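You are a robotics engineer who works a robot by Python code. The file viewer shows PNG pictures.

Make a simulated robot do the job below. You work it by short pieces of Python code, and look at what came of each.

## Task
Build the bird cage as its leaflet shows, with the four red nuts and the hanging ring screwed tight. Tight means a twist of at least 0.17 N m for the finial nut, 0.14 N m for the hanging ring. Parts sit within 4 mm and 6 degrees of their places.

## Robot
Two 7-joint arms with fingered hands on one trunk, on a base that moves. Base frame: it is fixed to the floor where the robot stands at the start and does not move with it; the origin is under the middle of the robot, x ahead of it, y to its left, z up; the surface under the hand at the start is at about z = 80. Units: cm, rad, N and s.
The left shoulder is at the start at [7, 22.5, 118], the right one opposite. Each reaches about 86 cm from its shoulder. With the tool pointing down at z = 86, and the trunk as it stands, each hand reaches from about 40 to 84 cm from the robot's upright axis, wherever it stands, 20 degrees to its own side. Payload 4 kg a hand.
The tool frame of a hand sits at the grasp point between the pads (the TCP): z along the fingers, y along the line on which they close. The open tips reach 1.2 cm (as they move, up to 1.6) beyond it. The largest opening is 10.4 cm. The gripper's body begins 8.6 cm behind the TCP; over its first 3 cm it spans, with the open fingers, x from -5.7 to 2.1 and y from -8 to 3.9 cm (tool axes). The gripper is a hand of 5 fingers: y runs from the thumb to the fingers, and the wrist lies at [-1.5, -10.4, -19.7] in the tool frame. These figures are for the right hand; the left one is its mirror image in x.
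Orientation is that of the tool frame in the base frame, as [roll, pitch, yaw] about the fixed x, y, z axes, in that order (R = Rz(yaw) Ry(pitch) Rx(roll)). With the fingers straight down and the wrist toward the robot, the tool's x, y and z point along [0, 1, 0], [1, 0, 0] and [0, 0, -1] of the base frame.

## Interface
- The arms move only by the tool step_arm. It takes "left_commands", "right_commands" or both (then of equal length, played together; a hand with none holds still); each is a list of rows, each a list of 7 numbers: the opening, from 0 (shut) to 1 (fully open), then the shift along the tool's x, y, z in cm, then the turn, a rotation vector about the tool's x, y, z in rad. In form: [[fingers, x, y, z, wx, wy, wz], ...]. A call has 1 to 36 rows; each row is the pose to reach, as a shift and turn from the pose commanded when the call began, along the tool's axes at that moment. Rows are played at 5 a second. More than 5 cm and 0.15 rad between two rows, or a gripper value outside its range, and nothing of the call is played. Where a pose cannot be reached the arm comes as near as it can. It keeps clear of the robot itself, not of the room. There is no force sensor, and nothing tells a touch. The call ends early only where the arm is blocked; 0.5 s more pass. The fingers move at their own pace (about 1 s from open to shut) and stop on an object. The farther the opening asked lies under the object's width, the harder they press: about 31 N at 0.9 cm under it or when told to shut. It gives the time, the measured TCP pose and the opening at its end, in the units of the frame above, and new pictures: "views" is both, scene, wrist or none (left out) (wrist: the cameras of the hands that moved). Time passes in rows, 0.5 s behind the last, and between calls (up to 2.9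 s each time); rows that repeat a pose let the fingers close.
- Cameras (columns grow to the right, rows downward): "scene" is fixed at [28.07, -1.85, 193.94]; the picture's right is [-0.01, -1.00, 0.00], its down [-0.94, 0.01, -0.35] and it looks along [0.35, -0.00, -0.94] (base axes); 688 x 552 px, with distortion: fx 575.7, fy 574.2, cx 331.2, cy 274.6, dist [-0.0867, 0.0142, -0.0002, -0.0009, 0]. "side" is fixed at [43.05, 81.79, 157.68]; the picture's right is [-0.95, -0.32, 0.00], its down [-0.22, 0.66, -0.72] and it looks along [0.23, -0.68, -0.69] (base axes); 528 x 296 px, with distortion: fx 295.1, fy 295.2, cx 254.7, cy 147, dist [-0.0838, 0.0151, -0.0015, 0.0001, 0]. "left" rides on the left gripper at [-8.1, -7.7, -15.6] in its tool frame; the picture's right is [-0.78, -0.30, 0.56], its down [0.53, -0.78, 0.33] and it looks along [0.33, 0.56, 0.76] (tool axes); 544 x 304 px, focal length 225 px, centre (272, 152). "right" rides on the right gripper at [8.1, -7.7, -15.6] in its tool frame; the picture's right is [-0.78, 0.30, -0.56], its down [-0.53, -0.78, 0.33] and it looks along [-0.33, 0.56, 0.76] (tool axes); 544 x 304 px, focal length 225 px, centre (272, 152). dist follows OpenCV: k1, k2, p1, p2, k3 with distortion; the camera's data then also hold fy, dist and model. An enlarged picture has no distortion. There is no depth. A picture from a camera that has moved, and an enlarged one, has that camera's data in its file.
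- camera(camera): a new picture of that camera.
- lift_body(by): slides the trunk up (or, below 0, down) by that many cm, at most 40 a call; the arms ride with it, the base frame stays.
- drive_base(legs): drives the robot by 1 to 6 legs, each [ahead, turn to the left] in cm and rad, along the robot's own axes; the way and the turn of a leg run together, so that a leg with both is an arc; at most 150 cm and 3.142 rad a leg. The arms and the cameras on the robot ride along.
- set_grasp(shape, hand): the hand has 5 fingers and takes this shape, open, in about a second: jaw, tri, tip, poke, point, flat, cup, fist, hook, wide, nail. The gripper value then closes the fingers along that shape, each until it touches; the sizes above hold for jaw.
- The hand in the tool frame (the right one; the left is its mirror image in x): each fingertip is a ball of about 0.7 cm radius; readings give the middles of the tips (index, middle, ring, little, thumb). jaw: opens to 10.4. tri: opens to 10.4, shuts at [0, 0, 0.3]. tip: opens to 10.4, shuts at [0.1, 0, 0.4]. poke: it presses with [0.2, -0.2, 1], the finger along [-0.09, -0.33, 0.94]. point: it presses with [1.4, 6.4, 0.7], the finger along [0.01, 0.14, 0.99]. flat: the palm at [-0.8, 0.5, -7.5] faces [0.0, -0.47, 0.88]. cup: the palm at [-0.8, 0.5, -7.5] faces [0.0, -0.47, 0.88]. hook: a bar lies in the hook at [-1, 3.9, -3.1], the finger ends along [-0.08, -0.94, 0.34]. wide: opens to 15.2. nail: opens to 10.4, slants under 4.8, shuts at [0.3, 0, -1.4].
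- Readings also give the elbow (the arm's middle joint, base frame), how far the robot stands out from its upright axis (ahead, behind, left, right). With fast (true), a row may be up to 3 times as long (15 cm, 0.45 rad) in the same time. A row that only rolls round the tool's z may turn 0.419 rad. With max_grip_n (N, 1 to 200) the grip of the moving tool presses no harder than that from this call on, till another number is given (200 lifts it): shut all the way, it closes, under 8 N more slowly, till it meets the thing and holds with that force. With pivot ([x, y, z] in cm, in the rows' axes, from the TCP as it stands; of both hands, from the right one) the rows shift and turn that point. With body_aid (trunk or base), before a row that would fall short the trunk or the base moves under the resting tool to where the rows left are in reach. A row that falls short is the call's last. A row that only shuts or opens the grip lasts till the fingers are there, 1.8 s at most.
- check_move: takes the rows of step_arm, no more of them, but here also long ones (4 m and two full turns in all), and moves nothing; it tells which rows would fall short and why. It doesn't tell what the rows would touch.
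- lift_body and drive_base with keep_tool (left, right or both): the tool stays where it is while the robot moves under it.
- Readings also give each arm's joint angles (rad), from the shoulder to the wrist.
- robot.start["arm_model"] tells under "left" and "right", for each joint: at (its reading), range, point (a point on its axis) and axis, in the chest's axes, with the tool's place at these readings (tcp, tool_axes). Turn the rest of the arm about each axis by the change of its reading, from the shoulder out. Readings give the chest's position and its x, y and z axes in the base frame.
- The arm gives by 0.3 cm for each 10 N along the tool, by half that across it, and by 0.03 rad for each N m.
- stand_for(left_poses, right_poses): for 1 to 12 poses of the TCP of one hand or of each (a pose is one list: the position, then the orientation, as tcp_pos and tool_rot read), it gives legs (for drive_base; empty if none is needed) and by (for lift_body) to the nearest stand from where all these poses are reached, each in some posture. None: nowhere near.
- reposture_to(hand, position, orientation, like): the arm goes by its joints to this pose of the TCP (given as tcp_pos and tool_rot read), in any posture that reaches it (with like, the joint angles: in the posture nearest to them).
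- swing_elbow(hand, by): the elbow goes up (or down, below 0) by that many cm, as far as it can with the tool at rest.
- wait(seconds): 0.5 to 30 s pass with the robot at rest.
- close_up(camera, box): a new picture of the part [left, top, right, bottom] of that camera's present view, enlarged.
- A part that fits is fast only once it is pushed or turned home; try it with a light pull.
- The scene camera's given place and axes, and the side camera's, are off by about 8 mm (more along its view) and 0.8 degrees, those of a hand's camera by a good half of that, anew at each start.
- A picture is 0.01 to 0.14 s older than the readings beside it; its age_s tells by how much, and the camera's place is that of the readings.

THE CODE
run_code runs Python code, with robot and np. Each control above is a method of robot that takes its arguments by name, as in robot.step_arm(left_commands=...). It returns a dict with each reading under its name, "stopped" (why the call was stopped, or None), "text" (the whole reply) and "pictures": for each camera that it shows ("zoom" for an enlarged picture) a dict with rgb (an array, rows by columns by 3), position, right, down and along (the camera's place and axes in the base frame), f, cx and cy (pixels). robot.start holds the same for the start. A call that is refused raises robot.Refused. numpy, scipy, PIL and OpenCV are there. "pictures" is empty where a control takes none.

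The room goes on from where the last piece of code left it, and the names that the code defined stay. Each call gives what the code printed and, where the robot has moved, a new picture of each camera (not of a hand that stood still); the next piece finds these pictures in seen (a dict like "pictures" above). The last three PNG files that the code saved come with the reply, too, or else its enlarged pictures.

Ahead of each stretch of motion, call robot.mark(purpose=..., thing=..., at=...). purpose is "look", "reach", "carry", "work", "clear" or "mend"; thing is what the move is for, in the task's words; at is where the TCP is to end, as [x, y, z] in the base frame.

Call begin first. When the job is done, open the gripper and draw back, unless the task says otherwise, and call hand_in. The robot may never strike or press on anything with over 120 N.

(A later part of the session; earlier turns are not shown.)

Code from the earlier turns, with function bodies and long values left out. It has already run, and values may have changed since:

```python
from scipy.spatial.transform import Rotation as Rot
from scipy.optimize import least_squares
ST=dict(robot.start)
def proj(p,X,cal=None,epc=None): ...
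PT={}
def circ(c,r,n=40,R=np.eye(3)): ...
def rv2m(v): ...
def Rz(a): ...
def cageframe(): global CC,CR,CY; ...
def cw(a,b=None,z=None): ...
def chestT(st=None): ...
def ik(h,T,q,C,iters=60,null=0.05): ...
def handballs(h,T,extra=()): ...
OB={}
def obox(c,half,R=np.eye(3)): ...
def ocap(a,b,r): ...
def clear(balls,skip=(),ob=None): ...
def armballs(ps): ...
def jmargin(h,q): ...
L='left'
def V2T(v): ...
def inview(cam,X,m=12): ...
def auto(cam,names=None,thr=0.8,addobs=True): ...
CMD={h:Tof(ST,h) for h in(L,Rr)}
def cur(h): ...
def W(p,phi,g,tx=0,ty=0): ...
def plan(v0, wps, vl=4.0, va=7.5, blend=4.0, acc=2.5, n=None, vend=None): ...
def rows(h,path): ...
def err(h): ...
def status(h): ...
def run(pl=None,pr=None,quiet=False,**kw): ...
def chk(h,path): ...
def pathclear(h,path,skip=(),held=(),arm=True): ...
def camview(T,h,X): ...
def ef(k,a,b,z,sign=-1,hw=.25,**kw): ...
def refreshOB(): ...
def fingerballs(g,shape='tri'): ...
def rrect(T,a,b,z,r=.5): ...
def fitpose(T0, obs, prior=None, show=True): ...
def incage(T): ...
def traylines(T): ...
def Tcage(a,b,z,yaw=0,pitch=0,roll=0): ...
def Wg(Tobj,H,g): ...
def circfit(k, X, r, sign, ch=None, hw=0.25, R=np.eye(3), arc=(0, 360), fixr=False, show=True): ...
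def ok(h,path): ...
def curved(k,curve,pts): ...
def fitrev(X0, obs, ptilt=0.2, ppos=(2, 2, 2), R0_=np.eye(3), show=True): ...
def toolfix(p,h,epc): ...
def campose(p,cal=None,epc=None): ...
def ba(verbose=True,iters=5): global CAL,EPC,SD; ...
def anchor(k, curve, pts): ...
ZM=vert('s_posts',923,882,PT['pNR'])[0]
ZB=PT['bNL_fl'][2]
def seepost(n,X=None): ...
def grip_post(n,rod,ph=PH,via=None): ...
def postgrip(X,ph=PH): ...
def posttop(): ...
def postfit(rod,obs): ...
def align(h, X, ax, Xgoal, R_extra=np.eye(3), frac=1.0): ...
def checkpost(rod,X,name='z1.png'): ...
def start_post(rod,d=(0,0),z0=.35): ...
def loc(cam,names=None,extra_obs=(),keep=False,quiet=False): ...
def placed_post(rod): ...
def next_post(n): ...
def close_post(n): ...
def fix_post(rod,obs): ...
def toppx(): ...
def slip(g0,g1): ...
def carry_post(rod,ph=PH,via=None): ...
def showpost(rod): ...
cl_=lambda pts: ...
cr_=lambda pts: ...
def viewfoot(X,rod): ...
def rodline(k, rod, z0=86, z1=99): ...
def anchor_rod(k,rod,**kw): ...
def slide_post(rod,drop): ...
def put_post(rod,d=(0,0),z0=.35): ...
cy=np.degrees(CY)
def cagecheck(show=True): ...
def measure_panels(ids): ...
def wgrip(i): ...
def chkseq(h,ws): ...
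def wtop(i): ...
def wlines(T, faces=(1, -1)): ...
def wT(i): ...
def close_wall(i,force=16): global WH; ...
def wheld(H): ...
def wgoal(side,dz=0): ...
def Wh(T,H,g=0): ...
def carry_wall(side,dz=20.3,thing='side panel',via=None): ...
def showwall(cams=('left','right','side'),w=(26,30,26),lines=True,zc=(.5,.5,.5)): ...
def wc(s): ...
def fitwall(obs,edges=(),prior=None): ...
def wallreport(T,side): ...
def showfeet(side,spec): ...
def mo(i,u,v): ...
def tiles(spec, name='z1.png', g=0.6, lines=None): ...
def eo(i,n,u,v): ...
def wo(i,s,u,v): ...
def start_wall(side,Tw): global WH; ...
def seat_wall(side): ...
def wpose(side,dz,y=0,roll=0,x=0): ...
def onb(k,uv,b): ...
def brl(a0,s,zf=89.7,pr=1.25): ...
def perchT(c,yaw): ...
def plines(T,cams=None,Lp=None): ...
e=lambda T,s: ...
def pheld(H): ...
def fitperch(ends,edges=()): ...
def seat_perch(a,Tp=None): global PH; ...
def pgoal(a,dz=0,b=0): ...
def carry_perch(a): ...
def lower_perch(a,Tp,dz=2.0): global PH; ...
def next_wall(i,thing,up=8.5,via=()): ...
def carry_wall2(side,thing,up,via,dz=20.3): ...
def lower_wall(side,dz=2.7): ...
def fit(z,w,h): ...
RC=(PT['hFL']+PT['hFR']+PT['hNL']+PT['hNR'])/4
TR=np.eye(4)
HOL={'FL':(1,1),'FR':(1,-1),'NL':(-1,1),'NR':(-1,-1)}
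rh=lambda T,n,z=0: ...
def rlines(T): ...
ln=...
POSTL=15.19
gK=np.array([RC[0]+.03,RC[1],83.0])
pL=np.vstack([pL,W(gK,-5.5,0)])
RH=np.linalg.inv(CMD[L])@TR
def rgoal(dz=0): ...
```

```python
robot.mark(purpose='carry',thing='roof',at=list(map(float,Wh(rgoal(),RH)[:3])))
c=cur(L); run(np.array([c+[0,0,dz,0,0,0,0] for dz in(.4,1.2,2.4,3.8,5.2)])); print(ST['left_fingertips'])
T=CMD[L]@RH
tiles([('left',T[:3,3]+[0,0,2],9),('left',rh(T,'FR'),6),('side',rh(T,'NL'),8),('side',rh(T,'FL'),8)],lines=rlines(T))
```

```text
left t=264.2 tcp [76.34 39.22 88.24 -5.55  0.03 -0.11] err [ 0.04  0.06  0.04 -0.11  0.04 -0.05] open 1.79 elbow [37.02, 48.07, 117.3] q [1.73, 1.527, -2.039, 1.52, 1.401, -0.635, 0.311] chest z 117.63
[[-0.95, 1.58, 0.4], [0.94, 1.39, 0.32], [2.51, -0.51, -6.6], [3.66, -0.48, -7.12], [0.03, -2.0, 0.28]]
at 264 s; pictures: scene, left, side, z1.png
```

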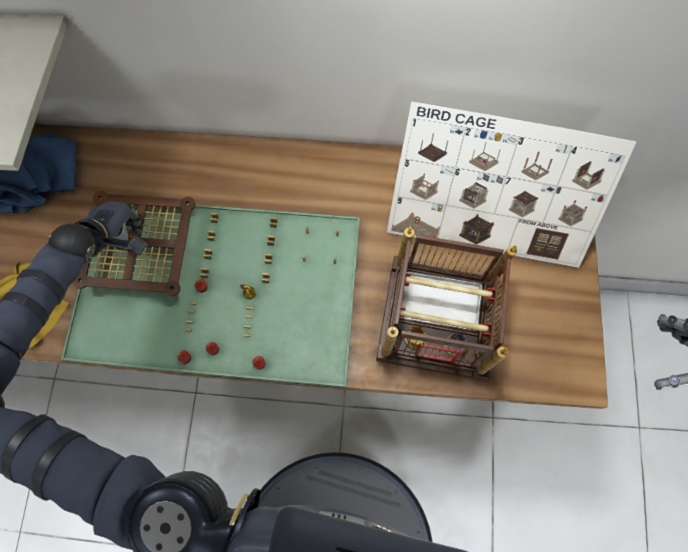

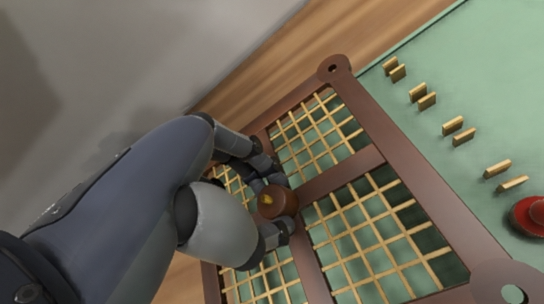

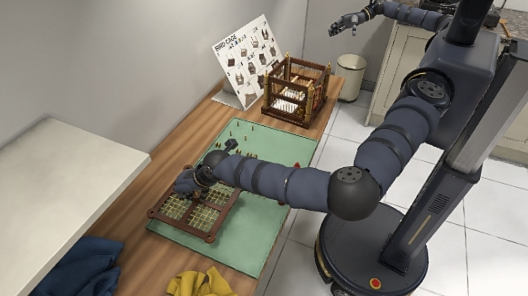

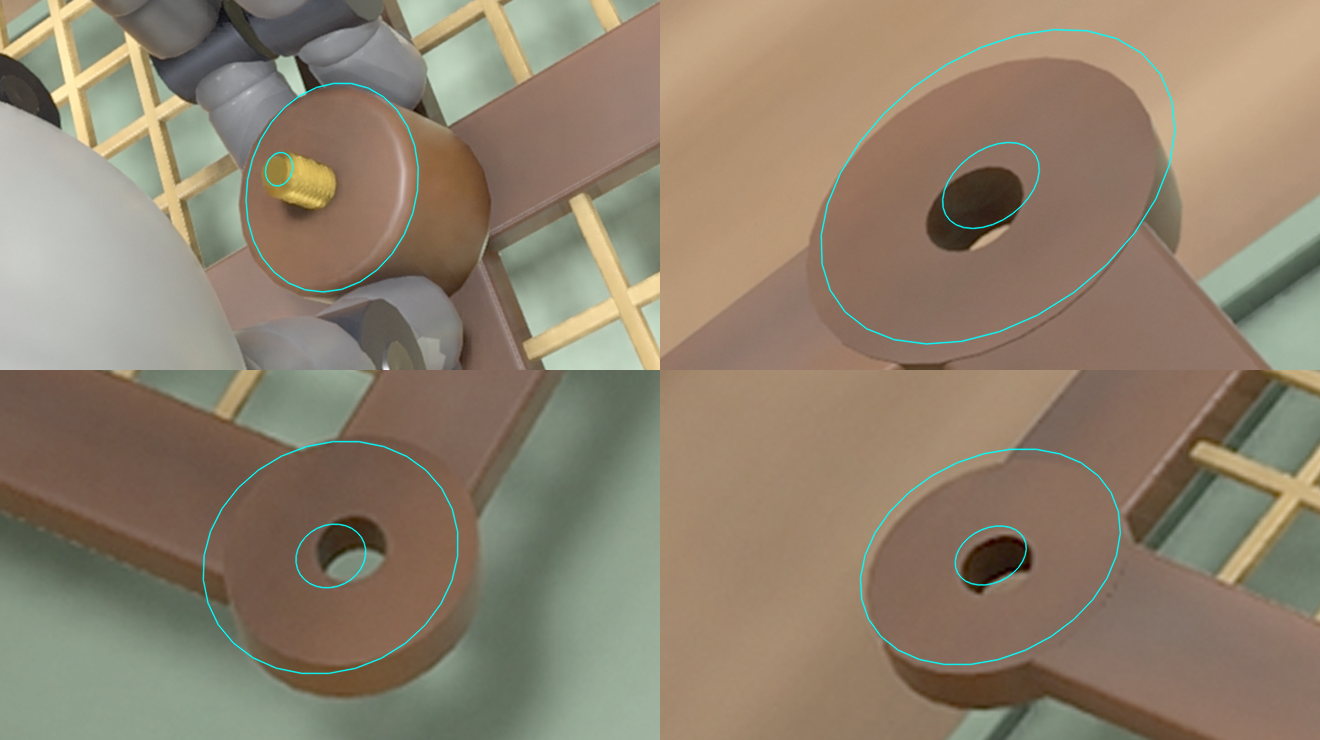

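```python
def rheld(H): return [((H@[a,b,-.35,1])[:3],.5) for a in np.linspace(-10.7,10.7,12) for b in np.linspace(-10.7,10.7,12)]
c=cur(L); v=Wh(rgoal(3.1),RH); top=v.copy(); top[2]+=2.6
pL=plan(c,[c+[-.5,-1,5,0,0,0,0],W([71,24,104],-7,0),W([65,0,107],-9,0),top,v],blend=[3,8,8,2.0],vl=3.2,acc=3.5)
pL=np.vstack([pL]); pathclear(L,pL,skip=['table'],held=rheld(RH))
if ok(L,pL):
    run(np.vstack([pL,pL[-1:],pL[-1:]])); print(ST['left_fingertips']); loc('left'); loc('right')
    T=CMD[L]@RH
    tiles([('left',rh(T,'FR'),6),('left',rh(T,'NR'),6),('right',rh(T,'FR'),7),('right',rh(T,'NR'),7),('side',rh(T,'FL'),9),('scene',rh(T,'FL'),8),('scene',rh(T,'NL'),8),('scene',rh(T,'FR'),8)],lines=rlines(T))
```

```text
rows 27 hand (7.2, 'WL', 32, 20) arm (8.2, 'shelf', 0, 0) held (1.3, 'rodNR', 13, 26)
left t=270.0 tcp [ 60.63 -22.92 103.78 -11.39  -0.09  -0.06] err [-0.07  0.02  0.01 -0.07 -0.08 -0.02] open 1.74 elbow [55.17, 11.15, 126.87] q [1.866, 0.148, -1.721, 1.669, 1.203, -1.473, 1.658] chest z 117.58
[[-0.95, 1.58, 0.4], [0.89, 1.44, 0.39], [2.46, -0.38, -6.65], [3.66, -0.48, -7.12], [0.0, -1.93, 0.23]]
loc left 6 marks rms 0.3 [ 0.04  0.   -0.03] [-0.06  0.01  0.07]
loc right 9 marks rms 0.3 [ 0.01 -0.06  0.06] [-0.04  0.03  0.04]
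at 270 s; pictures: scene, left, side, z1.png
```

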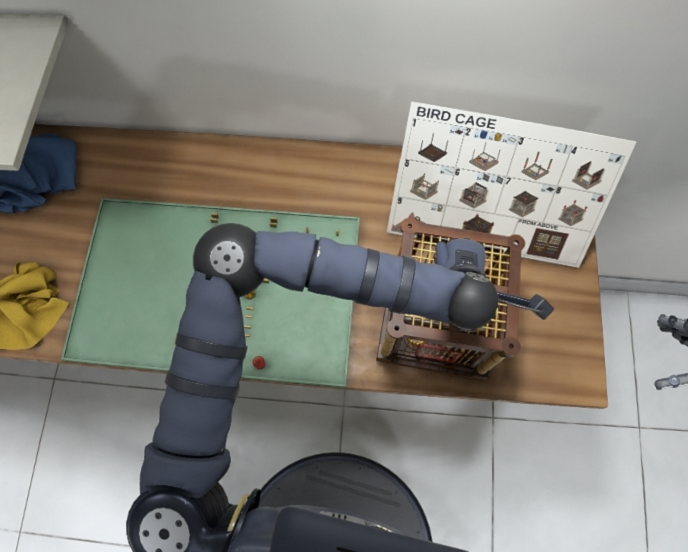

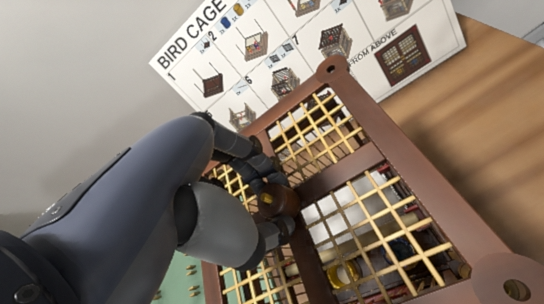

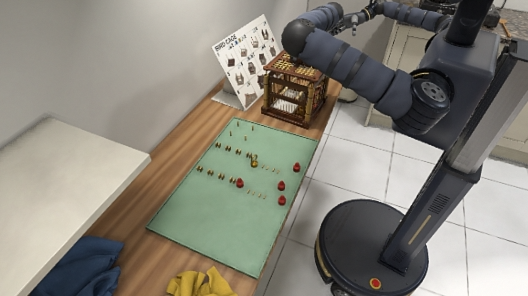

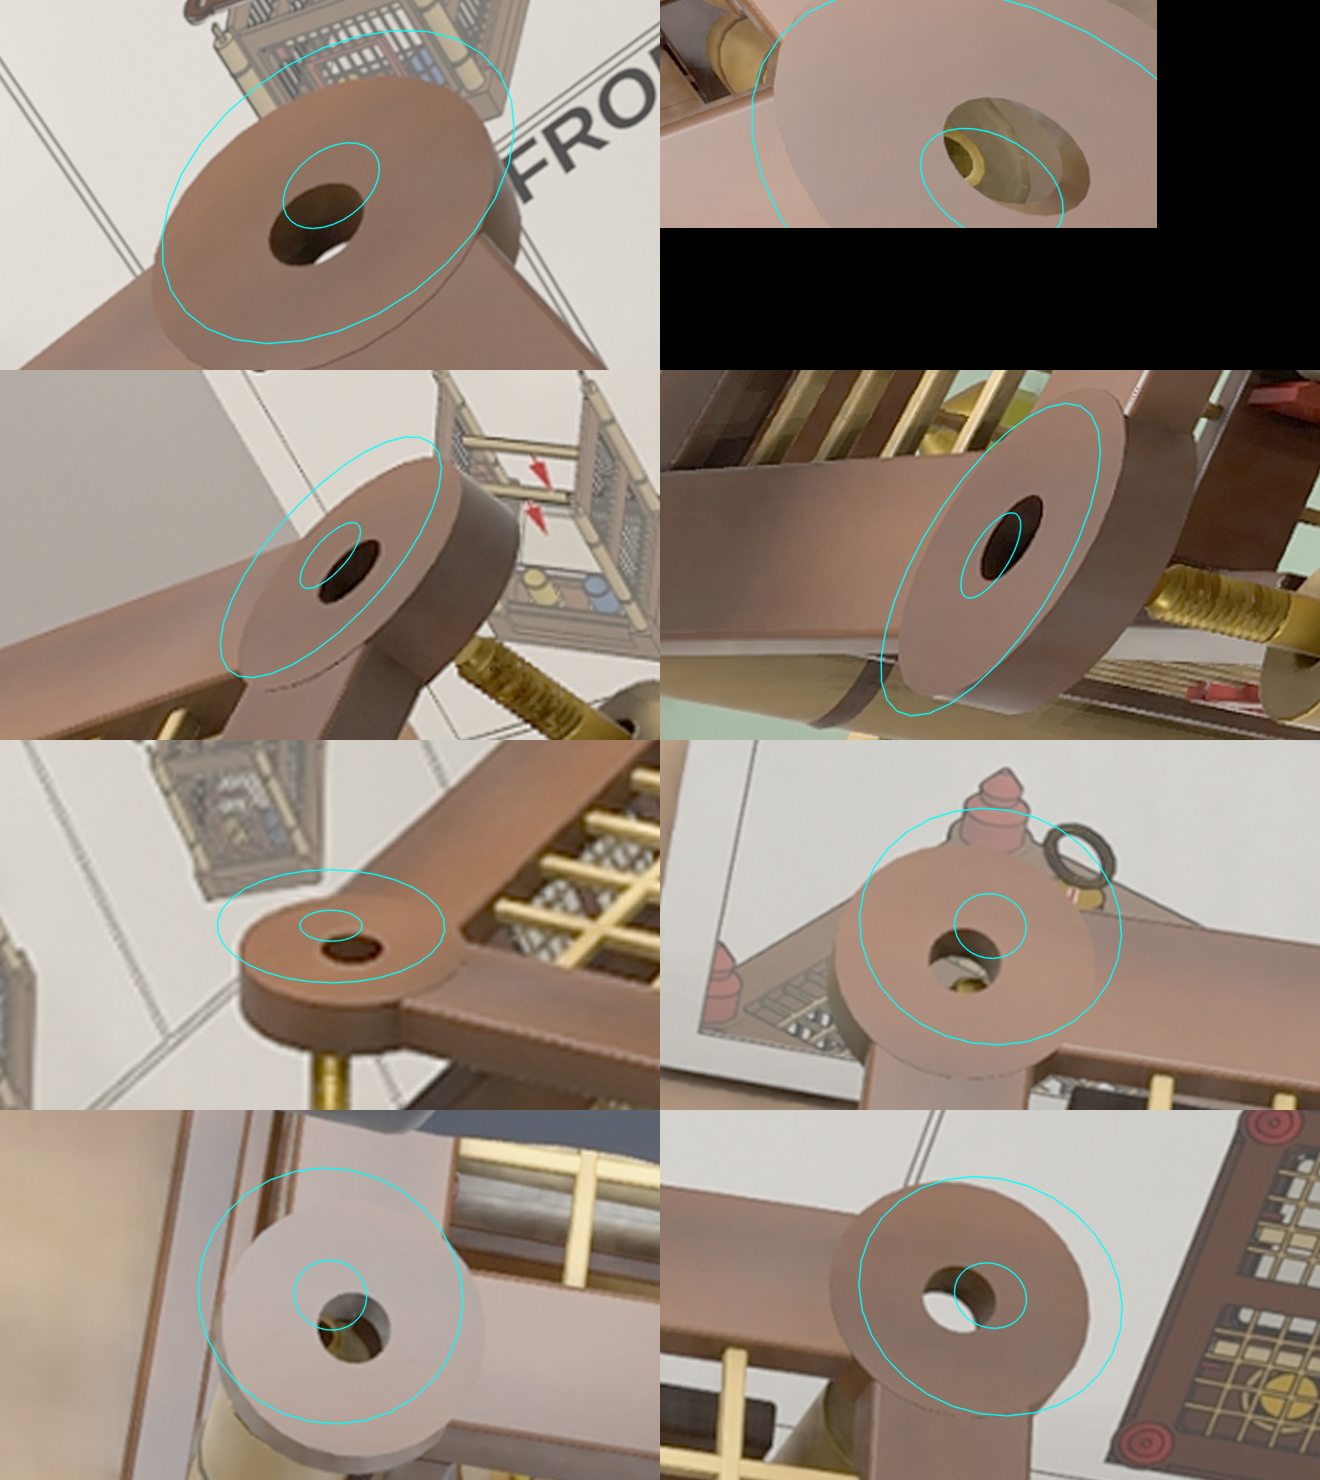

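```python
def fitroof(obs):
    T0=CMD[L]@RH
    def mk(x):
        T=np.eye(4); T[:3,:3]=rv2m(x[:3])@T0[:3,:3]; T[:3,3]=T0[:3,3]+x[3:]; return T
    def res(x):
        T=mk(x); return np.concatenate([(proj('f%d'%i,rh(T,n))-mo(i,u,v))/1.5 for i,n,u,v in obs]+[x/np.array([.1,.1,.1,.4,.4,.4])])
    s=least_squares(res,np.zeros(6),loss='soft_l1',f_scale=2.,x_scale=[.01]*3+[.1]*3); T=mk(s.x); D=np.linalg.inv(rgoal())@T
    print('res',(s.fun[:-6]*1.5).round(0).tolist()); print('ypr',Rot.from_matrix(D[:3,:3]).as_euler('ZYX',degrees=True).round(2),'centre',D[:3,3].round(2),{n:(rh(T,n,-.71)-PT['r'+n]).round(2).tolist() for n in HOL}); return T
Tr=fitroof([(0,'FR',316,225),(1,'NR',1016,156),(2,'FR',349,571),(3,'NR',1012,537),(4,'FL',352,948),(5,'FL',964,960),(6,'NL',354,1327),(7,'FR',959,1299)])
RH=np.linalg.inv(CMD[L])@Tr; c=cur(L); v=Wh(rgoal(2.3),RH); print(c,v)
run(np.array([c+(v-c)*s for s in(.12,.4,.72,.93,1,1)])); print(ST['left_fingertips']); loc('left'); loc('right')
T=CMD[L]@RH
tiles([('left',rh(T,'FR'),5),('left',rh(T,'NR'),5),('right',rh(T,'FR'),6),('right',rh(T,'NR'),6),('side',rh(T,'FL'),9),('scene',rh(T,'FL'),6),('scene',rh(T,'NL'),6),('scene',rh(T,'NR'),6)],lines=rlines(T))
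```

```text
res [-2.0, -0.0, 1.0, -0.0, 1.0, 2.0, -0.0, 4.0, -2.0, 0.0, -1.0, -1.0, 0.0, 0.0, 1.0, -4.0]
ypr [1.76 1.26 0.87] centre [-0.15 -0.03  3.05] {'FL': [-0.39, 0.36, 1.03], 'FR': [0.18, 0.22, 0.74], 'NL': [-0.52, -0.21, 1.44], 'NR': [0.06, -0.32, 1.16]}
[ 60.703 -22.937 103.772 -11.367   0.      0.      0.   ] [ 60.83  -22.914 103.021 -13.126  -1.282  -0.833   0.   ]
left t=271.4 tcp [ 60.92 -22.99 102.89 -13.22  -1.24  -0.63] err [ 0.09 -0.08 -0.13  0.21 -0.   -0.1 ] open 1.7 elbow [55.58, 11.76, 126.36] q [1.854, 0.166, -1.733, 1.698, 1.162, -1.443, 1.66] chest z 117.58
[[-0.78, 1.53, 0.4], [0.87, 1.52, 0.43], [2.46, -0.38, -6.65], [3.66, -0.48, -7.12], [0.0, -1.93, 0.23]]
loc left 7 marks rms 0.4 [0.01 0.   0.03] [ 0.03 -0.02 -0.04]
loc right 9 marks rms 0.3 [ 0.02 -0.07  0.05] [-0.06  0.01  0.03]
at 271 s; pictures: scene, left, side, z1.png
```

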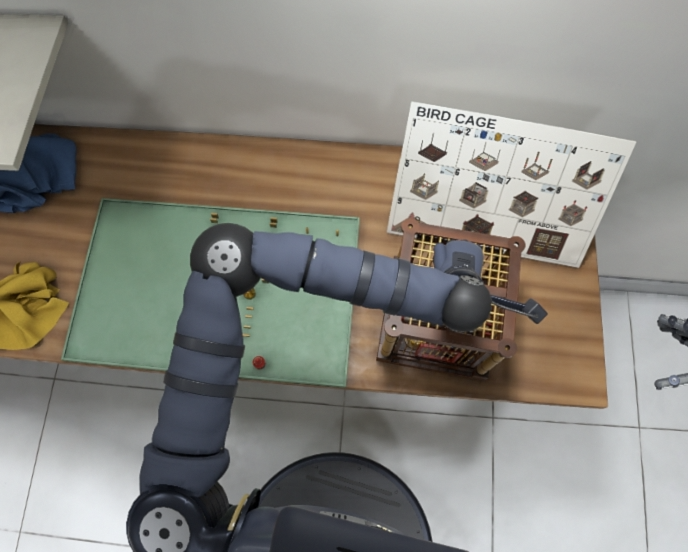

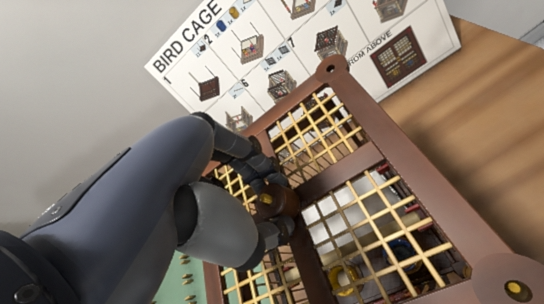

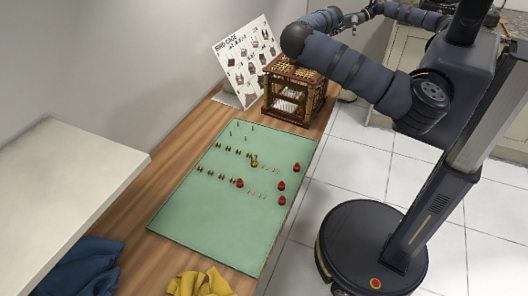

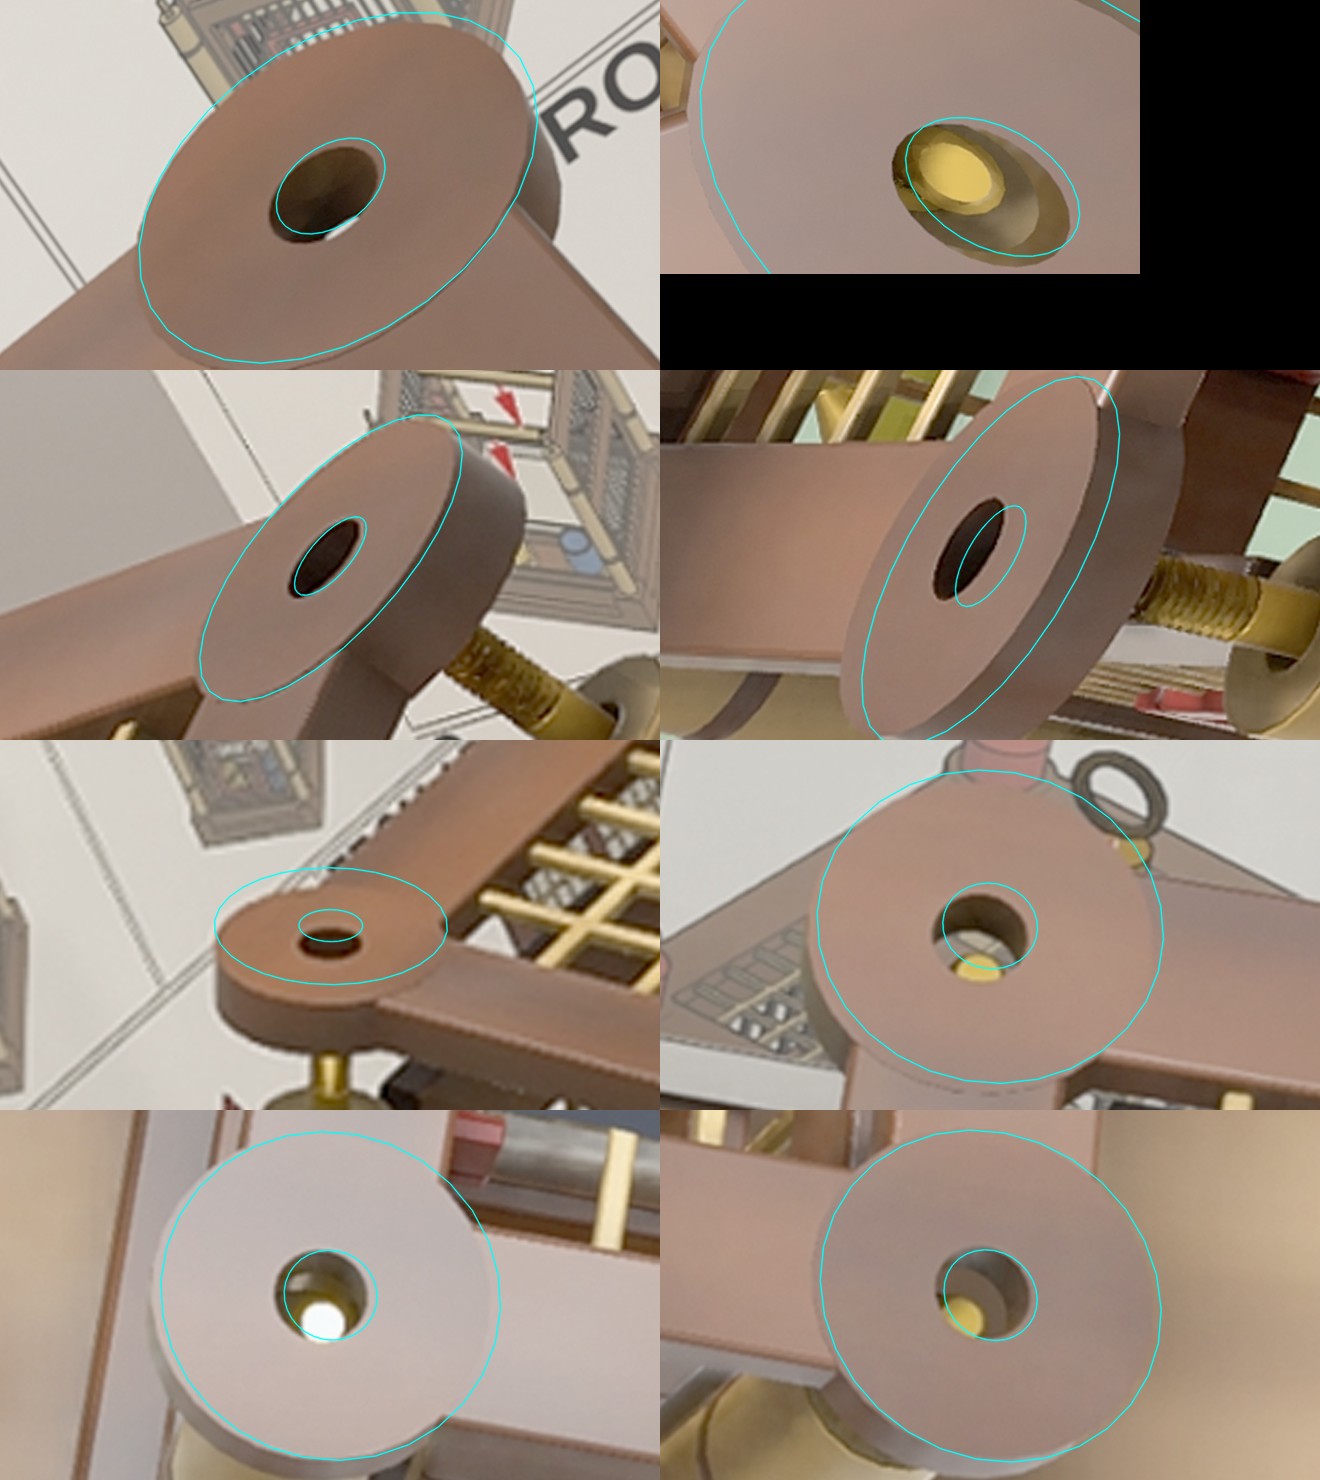

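```python
Tr=fitroof([(0,'FR',323,195),(1,'NR',981,195),(2,'FR',325,559),(3,'NR',968,549),(4,'FL',329,943),(5,'FL',980,938),(6,'NL',321,1296),(7,'NR',982,1298)])
RH=np.linalg.inv(CMD[L])@Tr; c=cur(L); v=Wh(rgoal(2.15),RH)
pL=np.array([(c+v)/2,v]+[Wh(rgoal(dz),RH) for dz in(2.0,1.8,1.55,1.3)]); run(pL); print(ST['left_fingertips']); loc('left',quiet=True); loc('right',quiet=True)
T=CMD[L]@RH
tiles([('scene',rh(T,'FL'),6),('scene',rh(T,'FR'),6),('scene',rh(T,'NL'),6),('scene',rh(T,'NR'),6),('side',rh(T,'FL'),9),('right',rh(T,'NR'),6)],lines=rlines(T))
```

```text
res [0.0, -0.0, 2.0, 0.0, -0.0, 1.0, 1.0, 5.0, -1.0, 1.0, -1.0, -2.0, -2.0, -0.0, 2.0, -6.0]
ypr [-0.07  0.44 -0.71] centre [-0.01  0.09  2.25] {'FL': [0.02, 0.08, 0.09], 'FR': [-0.0, 0.05, 0.33], 'NL': [0.0, 0.1, 0.24], 'NR': [-0.01, 0.1, 0.48]}
left t=272.8 tcp [ 60.84 -23.06 102.11 -13.17  -1.47   0.06] err [ 0.03 -0.04  0.03  0.22  0.19 -0.1 ] open 1.7 elbow [55.51, 11.21, 126.05] q [1.84, 0.15, -1.747, 1.696, 1.143, -1.445, 1.672] chest z 117.58
[[-0.78, 1.53, 0.4], [0.87, 1.52, 0.43], [2.46, -0.38, -6.65], [3.66, -0.48, -7.12], [0.0, -1.93, 0.23]]
at 273 s; pictures: scene, left, side, z1.png
```

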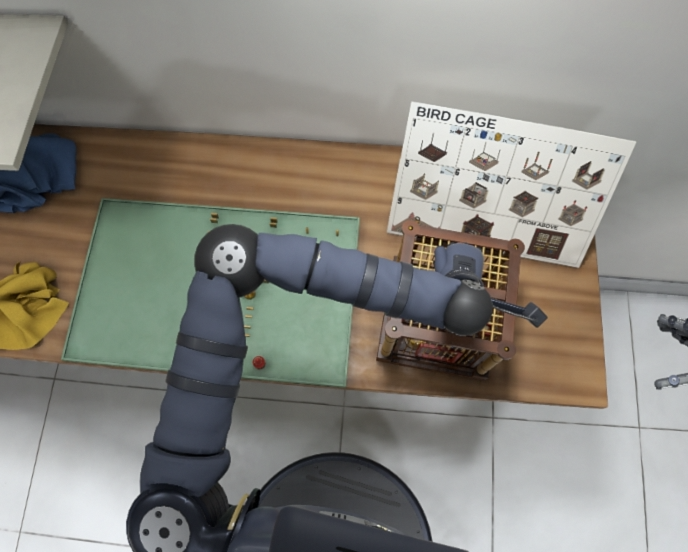

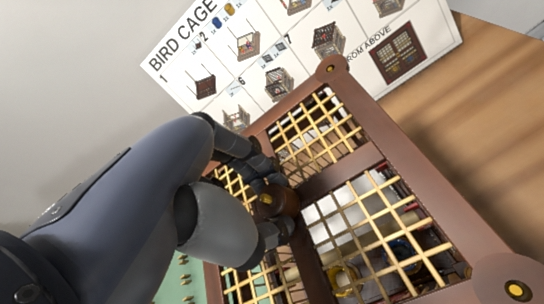

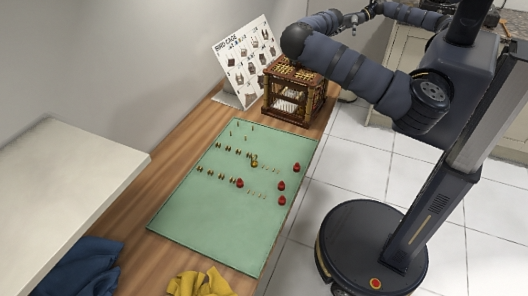

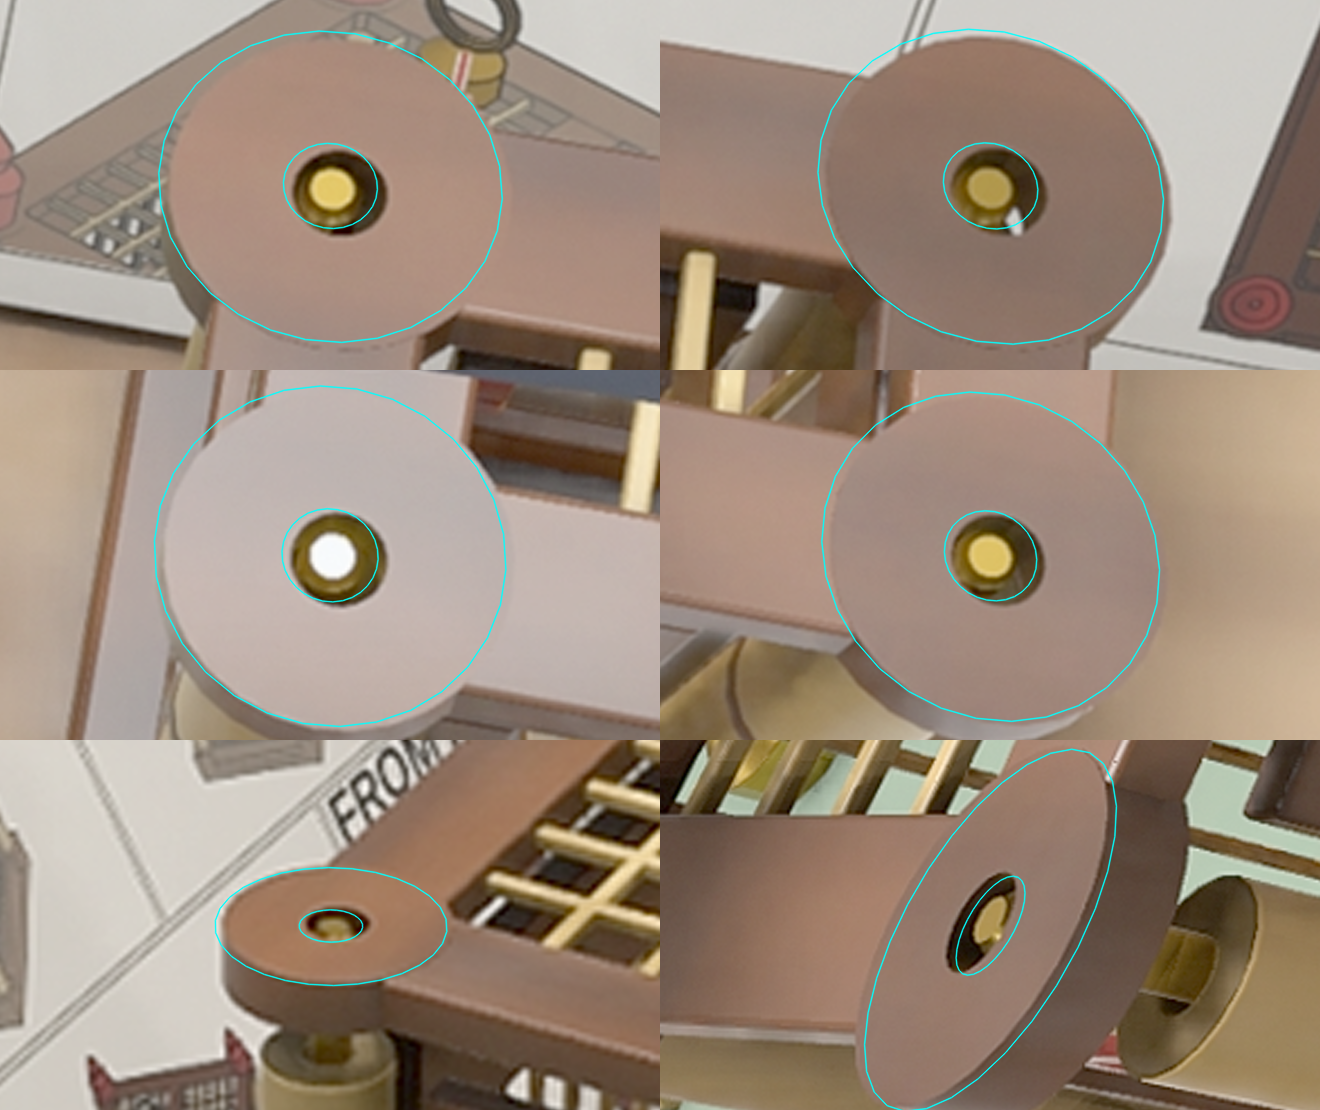

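```python
def rg2(dz): return Tcage(.04,.07,ZB+POSTL+.71+dz,0)
pL=np.array([Wh(rg2(dz),RH) for dz in(1.0,.6,.25,0,-.15,-.15)]); e_=pL[-1].copy(); e_[2]+=.1; a=e_.copy(); a[6]=.28; b=e_.copy(); b[6]=.4
robot.mark(purpose='work',thing='roof',at=list(map(float,e_[:3]))); run(np.vstack([pL,e_,a,b])); print(ST['left_fingertips']); loc('left',quiet=True); loc('right',quiet=True)
T=rgoal()
tiles([('scene',rh(T,'FL'),6),('left',rh(T,'FR'),6),('scene',rh(T,'NL'),6),('right',rh(T,'NR'),6),('side',rh(T,'FL'),9),('right',rh(T,'FR'),6)],lines=rlines(T))
```

```text
left t=275.9 tcp [ 60.85 -22.93 100.76 -13.17  -1.47   0.06] err [-0.01  0.03  0.03  0.22  0.19 -0.1 ] open 4.05 elbow [55.73, 11.2, 125.26] q [1.817, 0.154, -1.763, 1.702, 1.115, -1.435, 1.688] chest z 117.58
[[-0.9, 2.72, 0.37], [0.92, 2.67, 0.37], [2.47, -0.75, -5.58], [3.72, -0.72, -6.29], [0.06, -2.98, 0.37]]
at 276 s; pictures: scene, left, side, z1.png
```

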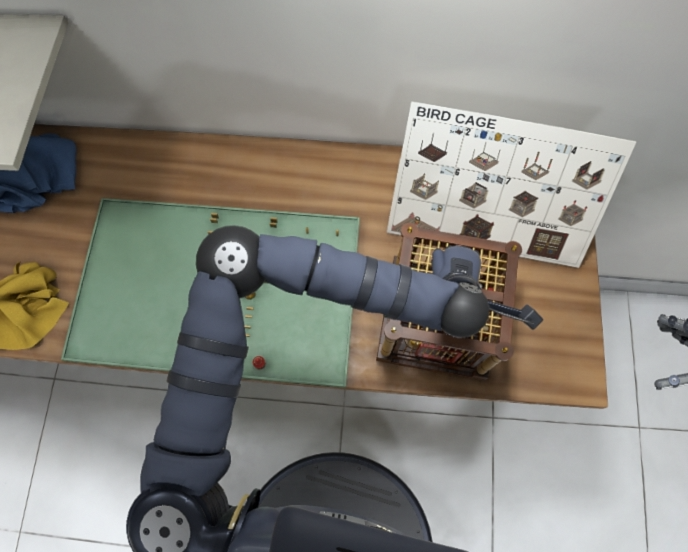

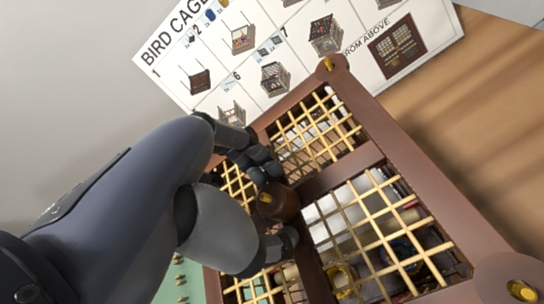

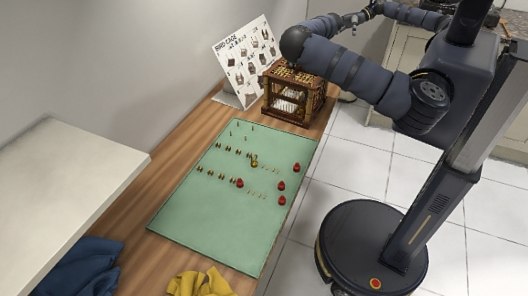

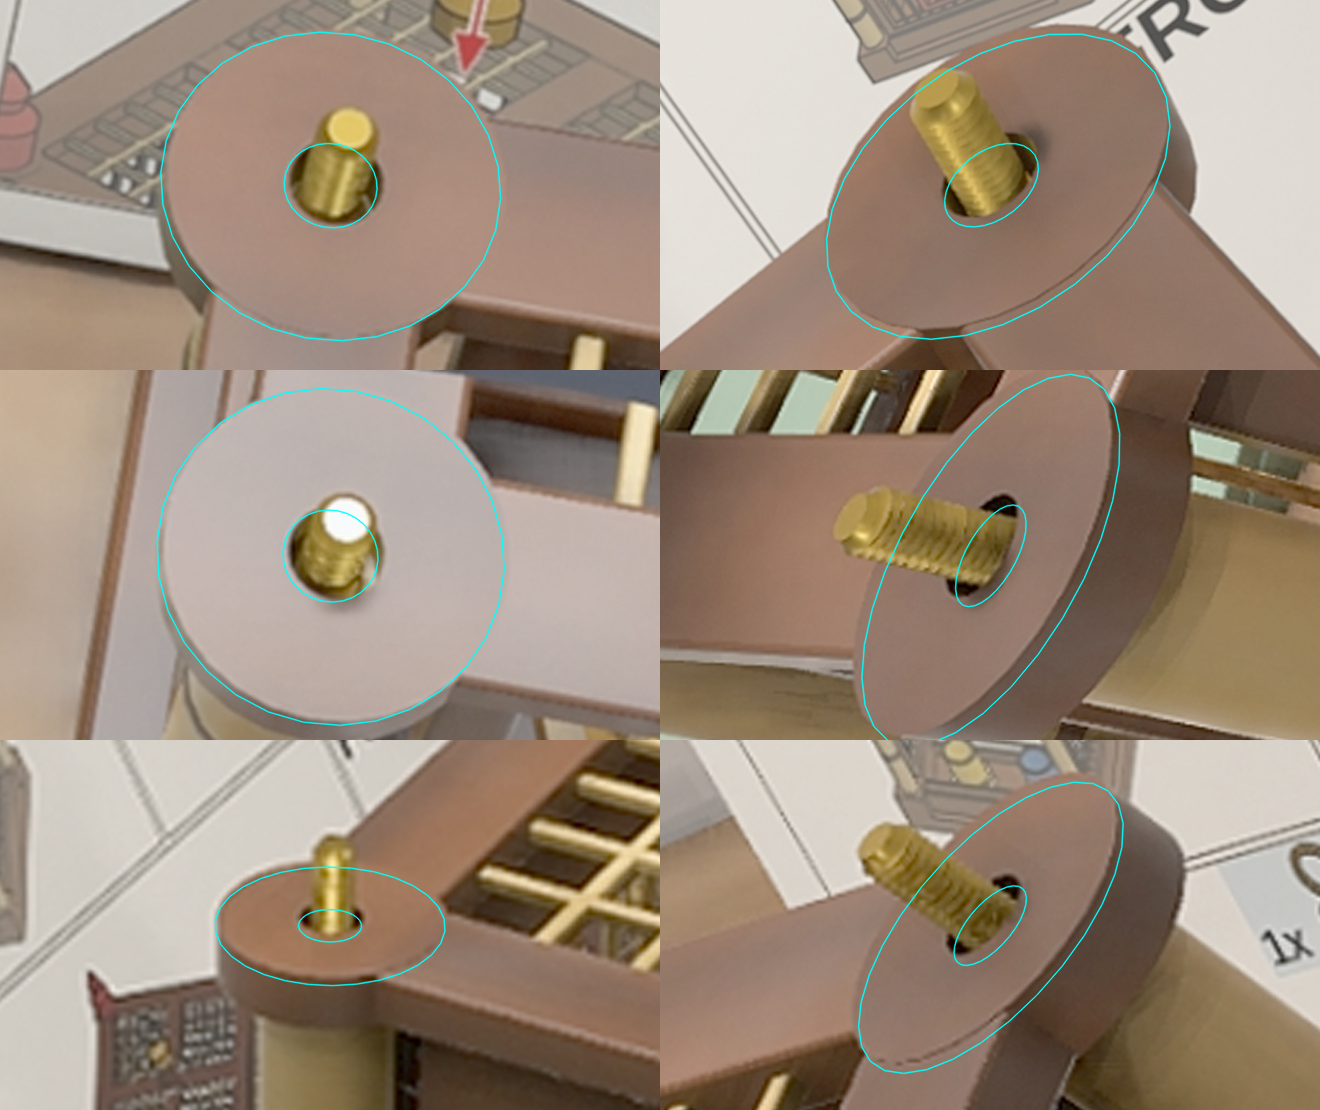

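```python
ZR=99.35
OB['roof']=obox(cw(0,0,ZR-.36),[11.1,11.1,.36],Rz(np.radians(cy)) if abs(cy)>1 else Rz(cy)); OB['knob']=ocap(cw(0,0,ZR),cw(0,0,ZR+1.8),1.4)
print(cy)
def yawrange(h,X,q0,phi0,C=None,tx=0,lim=330):
    C=chestT() if C is None else C; out=[]
    q=np.array(q0); 
    for it in range(4): q,er,ps=ik(h,V2T(W(X,phi0,0,tx)),q,C)
    for sg in(1,-1):
        qq=q.copy(); ph=phi0; cl_=99; last=qq
        while abs(ph-phi0)<lim:
            T=V2T(W(X,ph+sg*5,0,tx)); q2,er,ps=ik(h,T,qq,C,40)
            if er>.05 or jmargin(h,q2)[0]<.06 or np.abs(q2-qq).max()>.4: break
            qq=q2; ph+=sg*5; cl_=min(cl_,clear(handballs(h,T)+armballs(ps),['table','roof','knob']+[n for n in OB if n.startswith(('rod','Post','W','perch'))])[0])
        out.append((ph,jmargin(h,q2)[1],cl_,qq.round(2).tolist()))
    return out
for n in ['NL','FL','FR','NR','C']:
    X=np.array([*(PT['r'+n][:2] if n!='C' else CC[:2]),101.2 if n!='C' else 103.2]); print(n,X.round(1)); 
    for o in yawrange(L,X,ST['left_joint angles'],-13): print('   ',o)
def nlines(X,R=np.eye(3),r=1.2,hb=1.5): return [circ(X,r,40,R),circ(X+R[:,2]*hb,r,40,R),circ(X+R[:,2]*3.72,.13,12,R)]
NUT={n:np.array([*PT['n'+n][:2],ZM]) for n in 'ABCD'}
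tiles([('side',NUT['A']+[0,0,1.6],7),('side',NUT['B']+[0,0,1.6],7),('side',NUT['C']+[0,0,1.6],7),('side',NUT['D']+[0,0,1.6],7),('scene',NUT['D']+[0,0,1.6],7),('left',NUT['D']+[0,0,1.6],9)],lines=sum([nlines(NUT[n]) for n in 'ABCD'],[]))
```

```text
-11.516851528170827
NL [ 53.3 -11.7 101.2]
    (92, 7, 30.0, [2.36, -0.26, -2.44, 1.53, 2.56, -1.52, 2.93])
    (-263, 7, 23.2, [1.92, 0.04, -1.89, 1.51, 2.09, -1.94, -2.92])
FL [ 71.9 -15.5 101.2]
    (82, 6, 15.3, [1.8, -0.23, -2.15, 0.59, 1.8, -1.93, 2.39])
    (-143, 4, 15.0, [1.57, 0.02, -1.27, 0.39, 1.93, -1.82, -1.72])
FR [ 68.1 -34.1 101.2]
    (2, 2, 17.0, [1.67, -0.31, -1.63, 0.77, 1.06, -1.48, 1.45])
    (-103, 2, 14.9, [1.55, -0.25, -1.18, 0.38, 1.7, -1.29, -0.93])
NR [ 49.5 -30.3 101.2]
    (17, 2, 33.5, [1.91, -0.33, -1.77, 1.38, 1.45, -1.75, 2.25])
    (-183, 2, 25.5, [1.59, -0.32, -1.45, 0.69, 2.13, -1.83, -1.77])
C [ 60.7 -22.9 103.2]
    (67, 2, 26.3, [1.97, -0.32, -2.06, 0.95, 1.9, -1.89, 2.54])
    (-178, 6, 22.3, [1.67, -0.19, -1.61, 0.49, 2.25, -1.95, -2.0])
Traceback (most recent call last):
  File "code149", line 22, in <module>
    tiles([('side',NUT['A']+[0,0,1.6],7),('side',NUT['B']+[0,0,1.6],7),('side',NUT['C']+[0,0,1.6],7),('side',NUT['D']+[0,0,1.6],7),('scene',NUT['D']+[0,0,1.6],7),('left',NUT['D']+[0,0,1.6],9)],lines=sum([nlines(NUT[n]) for n in 'ABCD'],[]))
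    ~~~~~^^^^^^^^^^^^^^^^^^^^^^^^^^^^^^^^^^^^^^^^^^^^^^^^^^^^^^^^^^^^^^^^^^^^^^^^^^^^^^^^^^^^^^^^^^^^^^^^^^^^^^^^^^^^^^^^^^^^^^^^^^^^^^^^^^^^^^^^^^^^^^^^^^^^^^^^^^^^^^^^^^^^^^^^^^^^^^^^^^^^^^^^^^^^^^^^^^^^^^^^^^^^^^^^^^^^^^^^^^^^^^^^^^^^^^^
  File "code86", line 12, in tiles
    save(np.vstack([np.hstack(ims[i:i+2]) for i in range(0,len(ims),2)]),name)
                    ~~~~~~~~~^^^^^^^^^^^^
ValueError: all the input array dimensions except for the concatenation axis must match exactly, but along dimension 0, the array at index 0 has size 370 and the array at index 1 has size 0
at 276 s; pictures: 2094_zoom.png, 2095_zoom.png, 2096_zoom.png
```

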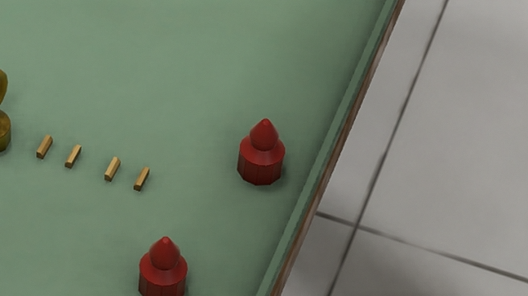

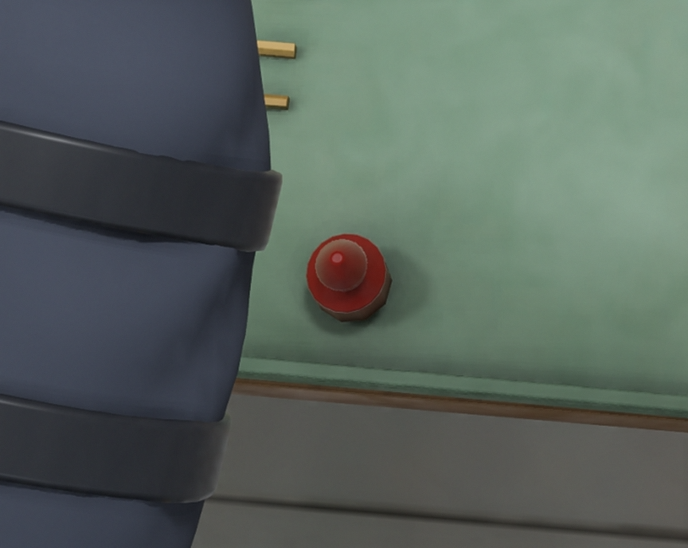

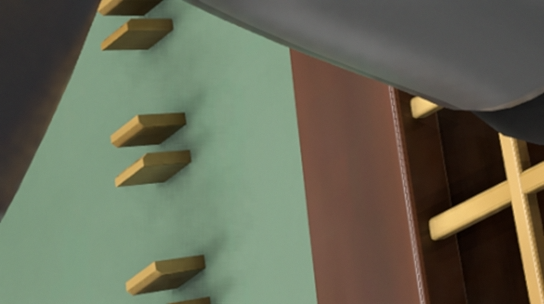

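```python
tiles([('side',NUT['A']+[0,0,1.6],8),('side',NUT['B']+[0,0,1.6],8),('side',NUT['C']+[0,0,1.6],8),('side',NUT['D']+[0,0,1.6],8),('scene',NUT['D']+[0,0,1.6],7),('scene',NUT['C']+[0,0,1.6],7)],lines=sum([nlines(NUT[n]) for n in 'ABCD'],[]))
print({n:PT['n'+n].round(2) for n in 'ABCD'})
```

```text
{'A': array([67.89, 25.87, 84.6 ]), 'B': array([54.56, 22.67, 84.59]), 'C': array([52.86, 28.23, 84.59]), 'D': array([51.63, 13.22, 84.59])}
at 276 s; pictures: z1.png
```

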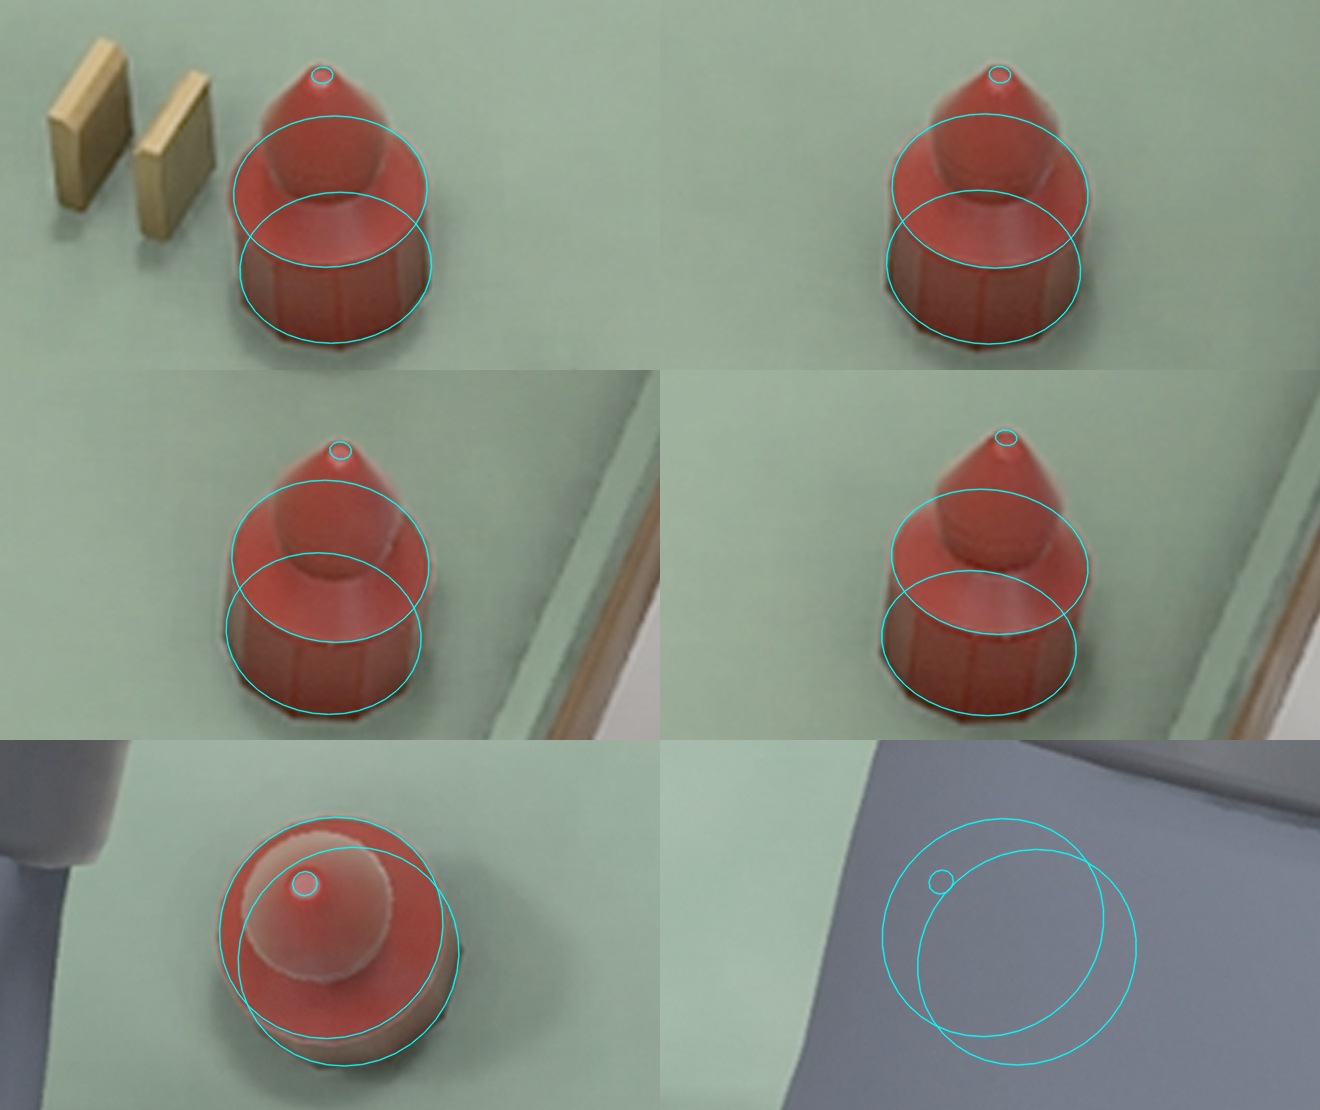

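```python
def simpath(h,path,q=None,C=None,skip=('table',)):
    q=np.array(ST[h+'_joint angles']) if q is None else q; C=chestT() if C is None else C; worst=(9,0,0); emax=0; dq=0
    for i,v in enumerate(path):
        q2,er,ps=ik(h,V2T(v),q,C,40); dq=max(dq,np.abs(q2-q).max()); q=q2; m=jmargin(h,q); emax=max(emax,er)
        if m[0]<worst[0]: worst=(round(m[0],2),m[1],i)
    return q,worst,round(emax,2),round(dq,2)
c=cur(L); u=c.copy(); u[2]=106.5
for ph in(-60,-30,0,30,60):
    g=NUT['D']+[0,0,1.25]
    pL=plan(c,[u,W([60,0,104],(ph-13)/2,.38),W(g+[1,-1,10],ph,.38),W(g,ph,.38)],blend=[2.5,8,4])
    q,w,er,dq=simpath(L,pL); 
    top=W([*PT['rNL'][:2],105],60,0)
    p2=plan(pL[-1],[W(g+[1,-1,10],ph,0),W([57,2,104],(ph+60)/2,0),top,top-[0,0,3,0,0,0,0]],blend=[4,6,2])
    q2,w2,er2,dq2=simpath(L,p2,q); print(ph,len(pL),q.round(2),w,er,dq,'|',len(p2),q2.round(2),w2,er2,dq2)
```

```text
-60 17 [ 1.11  1.53 -1.76  2.34  0.86 -0.5   0.33] (np.float64(0.06), 4, 11) 0.0 0.2 | 22 [ 2.28 -0.07 -2.15  1.75  2.05 -1.57  2.79] (np.float64(0.02), 4, 4) 3.23 0.24
-30 17 [ 0.91  1.47 -1.64  2.47  0.26 -0.88  1.26] (np.float64(0.02), 4, 10) 6.7 0.19 | 18 [ 2.27 -0.07 -2.15  1.75  2.05 -1.58  2.79] (np.float64(0.02), 4, 0) 7.98 0.23
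0 17 [ 0.85  1.27 -1.6   2.49  0.2  -1.44  1.76] (np.float64(0.02), 4, 10) 9.4 0.2 | 14 [ 2.27 -0.06 -2.15  1.75  2.05 -1.58  2.79] (np.float64(0.02), 4, 0) 9.11 0.37
30 17 [ 1.22  1.01 -1.94  2.47  0.49 -1.81  2.4 ] (np.float64(0.02), 4, 11) 4.01 0.18 | 13 [ 2.28 -0.07 -2.15  1.75  2.05 -1.57  2.79] (np.float64(0.02), 4, 1) 3.83 0.23
60 17 [ 1.3   0.85 -1.91  2.33  0.91 -1.94  2.91] (np.float64(0.06), 7, 13) 0.0 0.23 | 13 [ 2.29 -0.07 -2.16  1.75  2.06 -1.56  2.78] (np.float64(0.06), 6, 0) 0.0 0.18
at 276 s; pictures: none, as the robot has not moved
```

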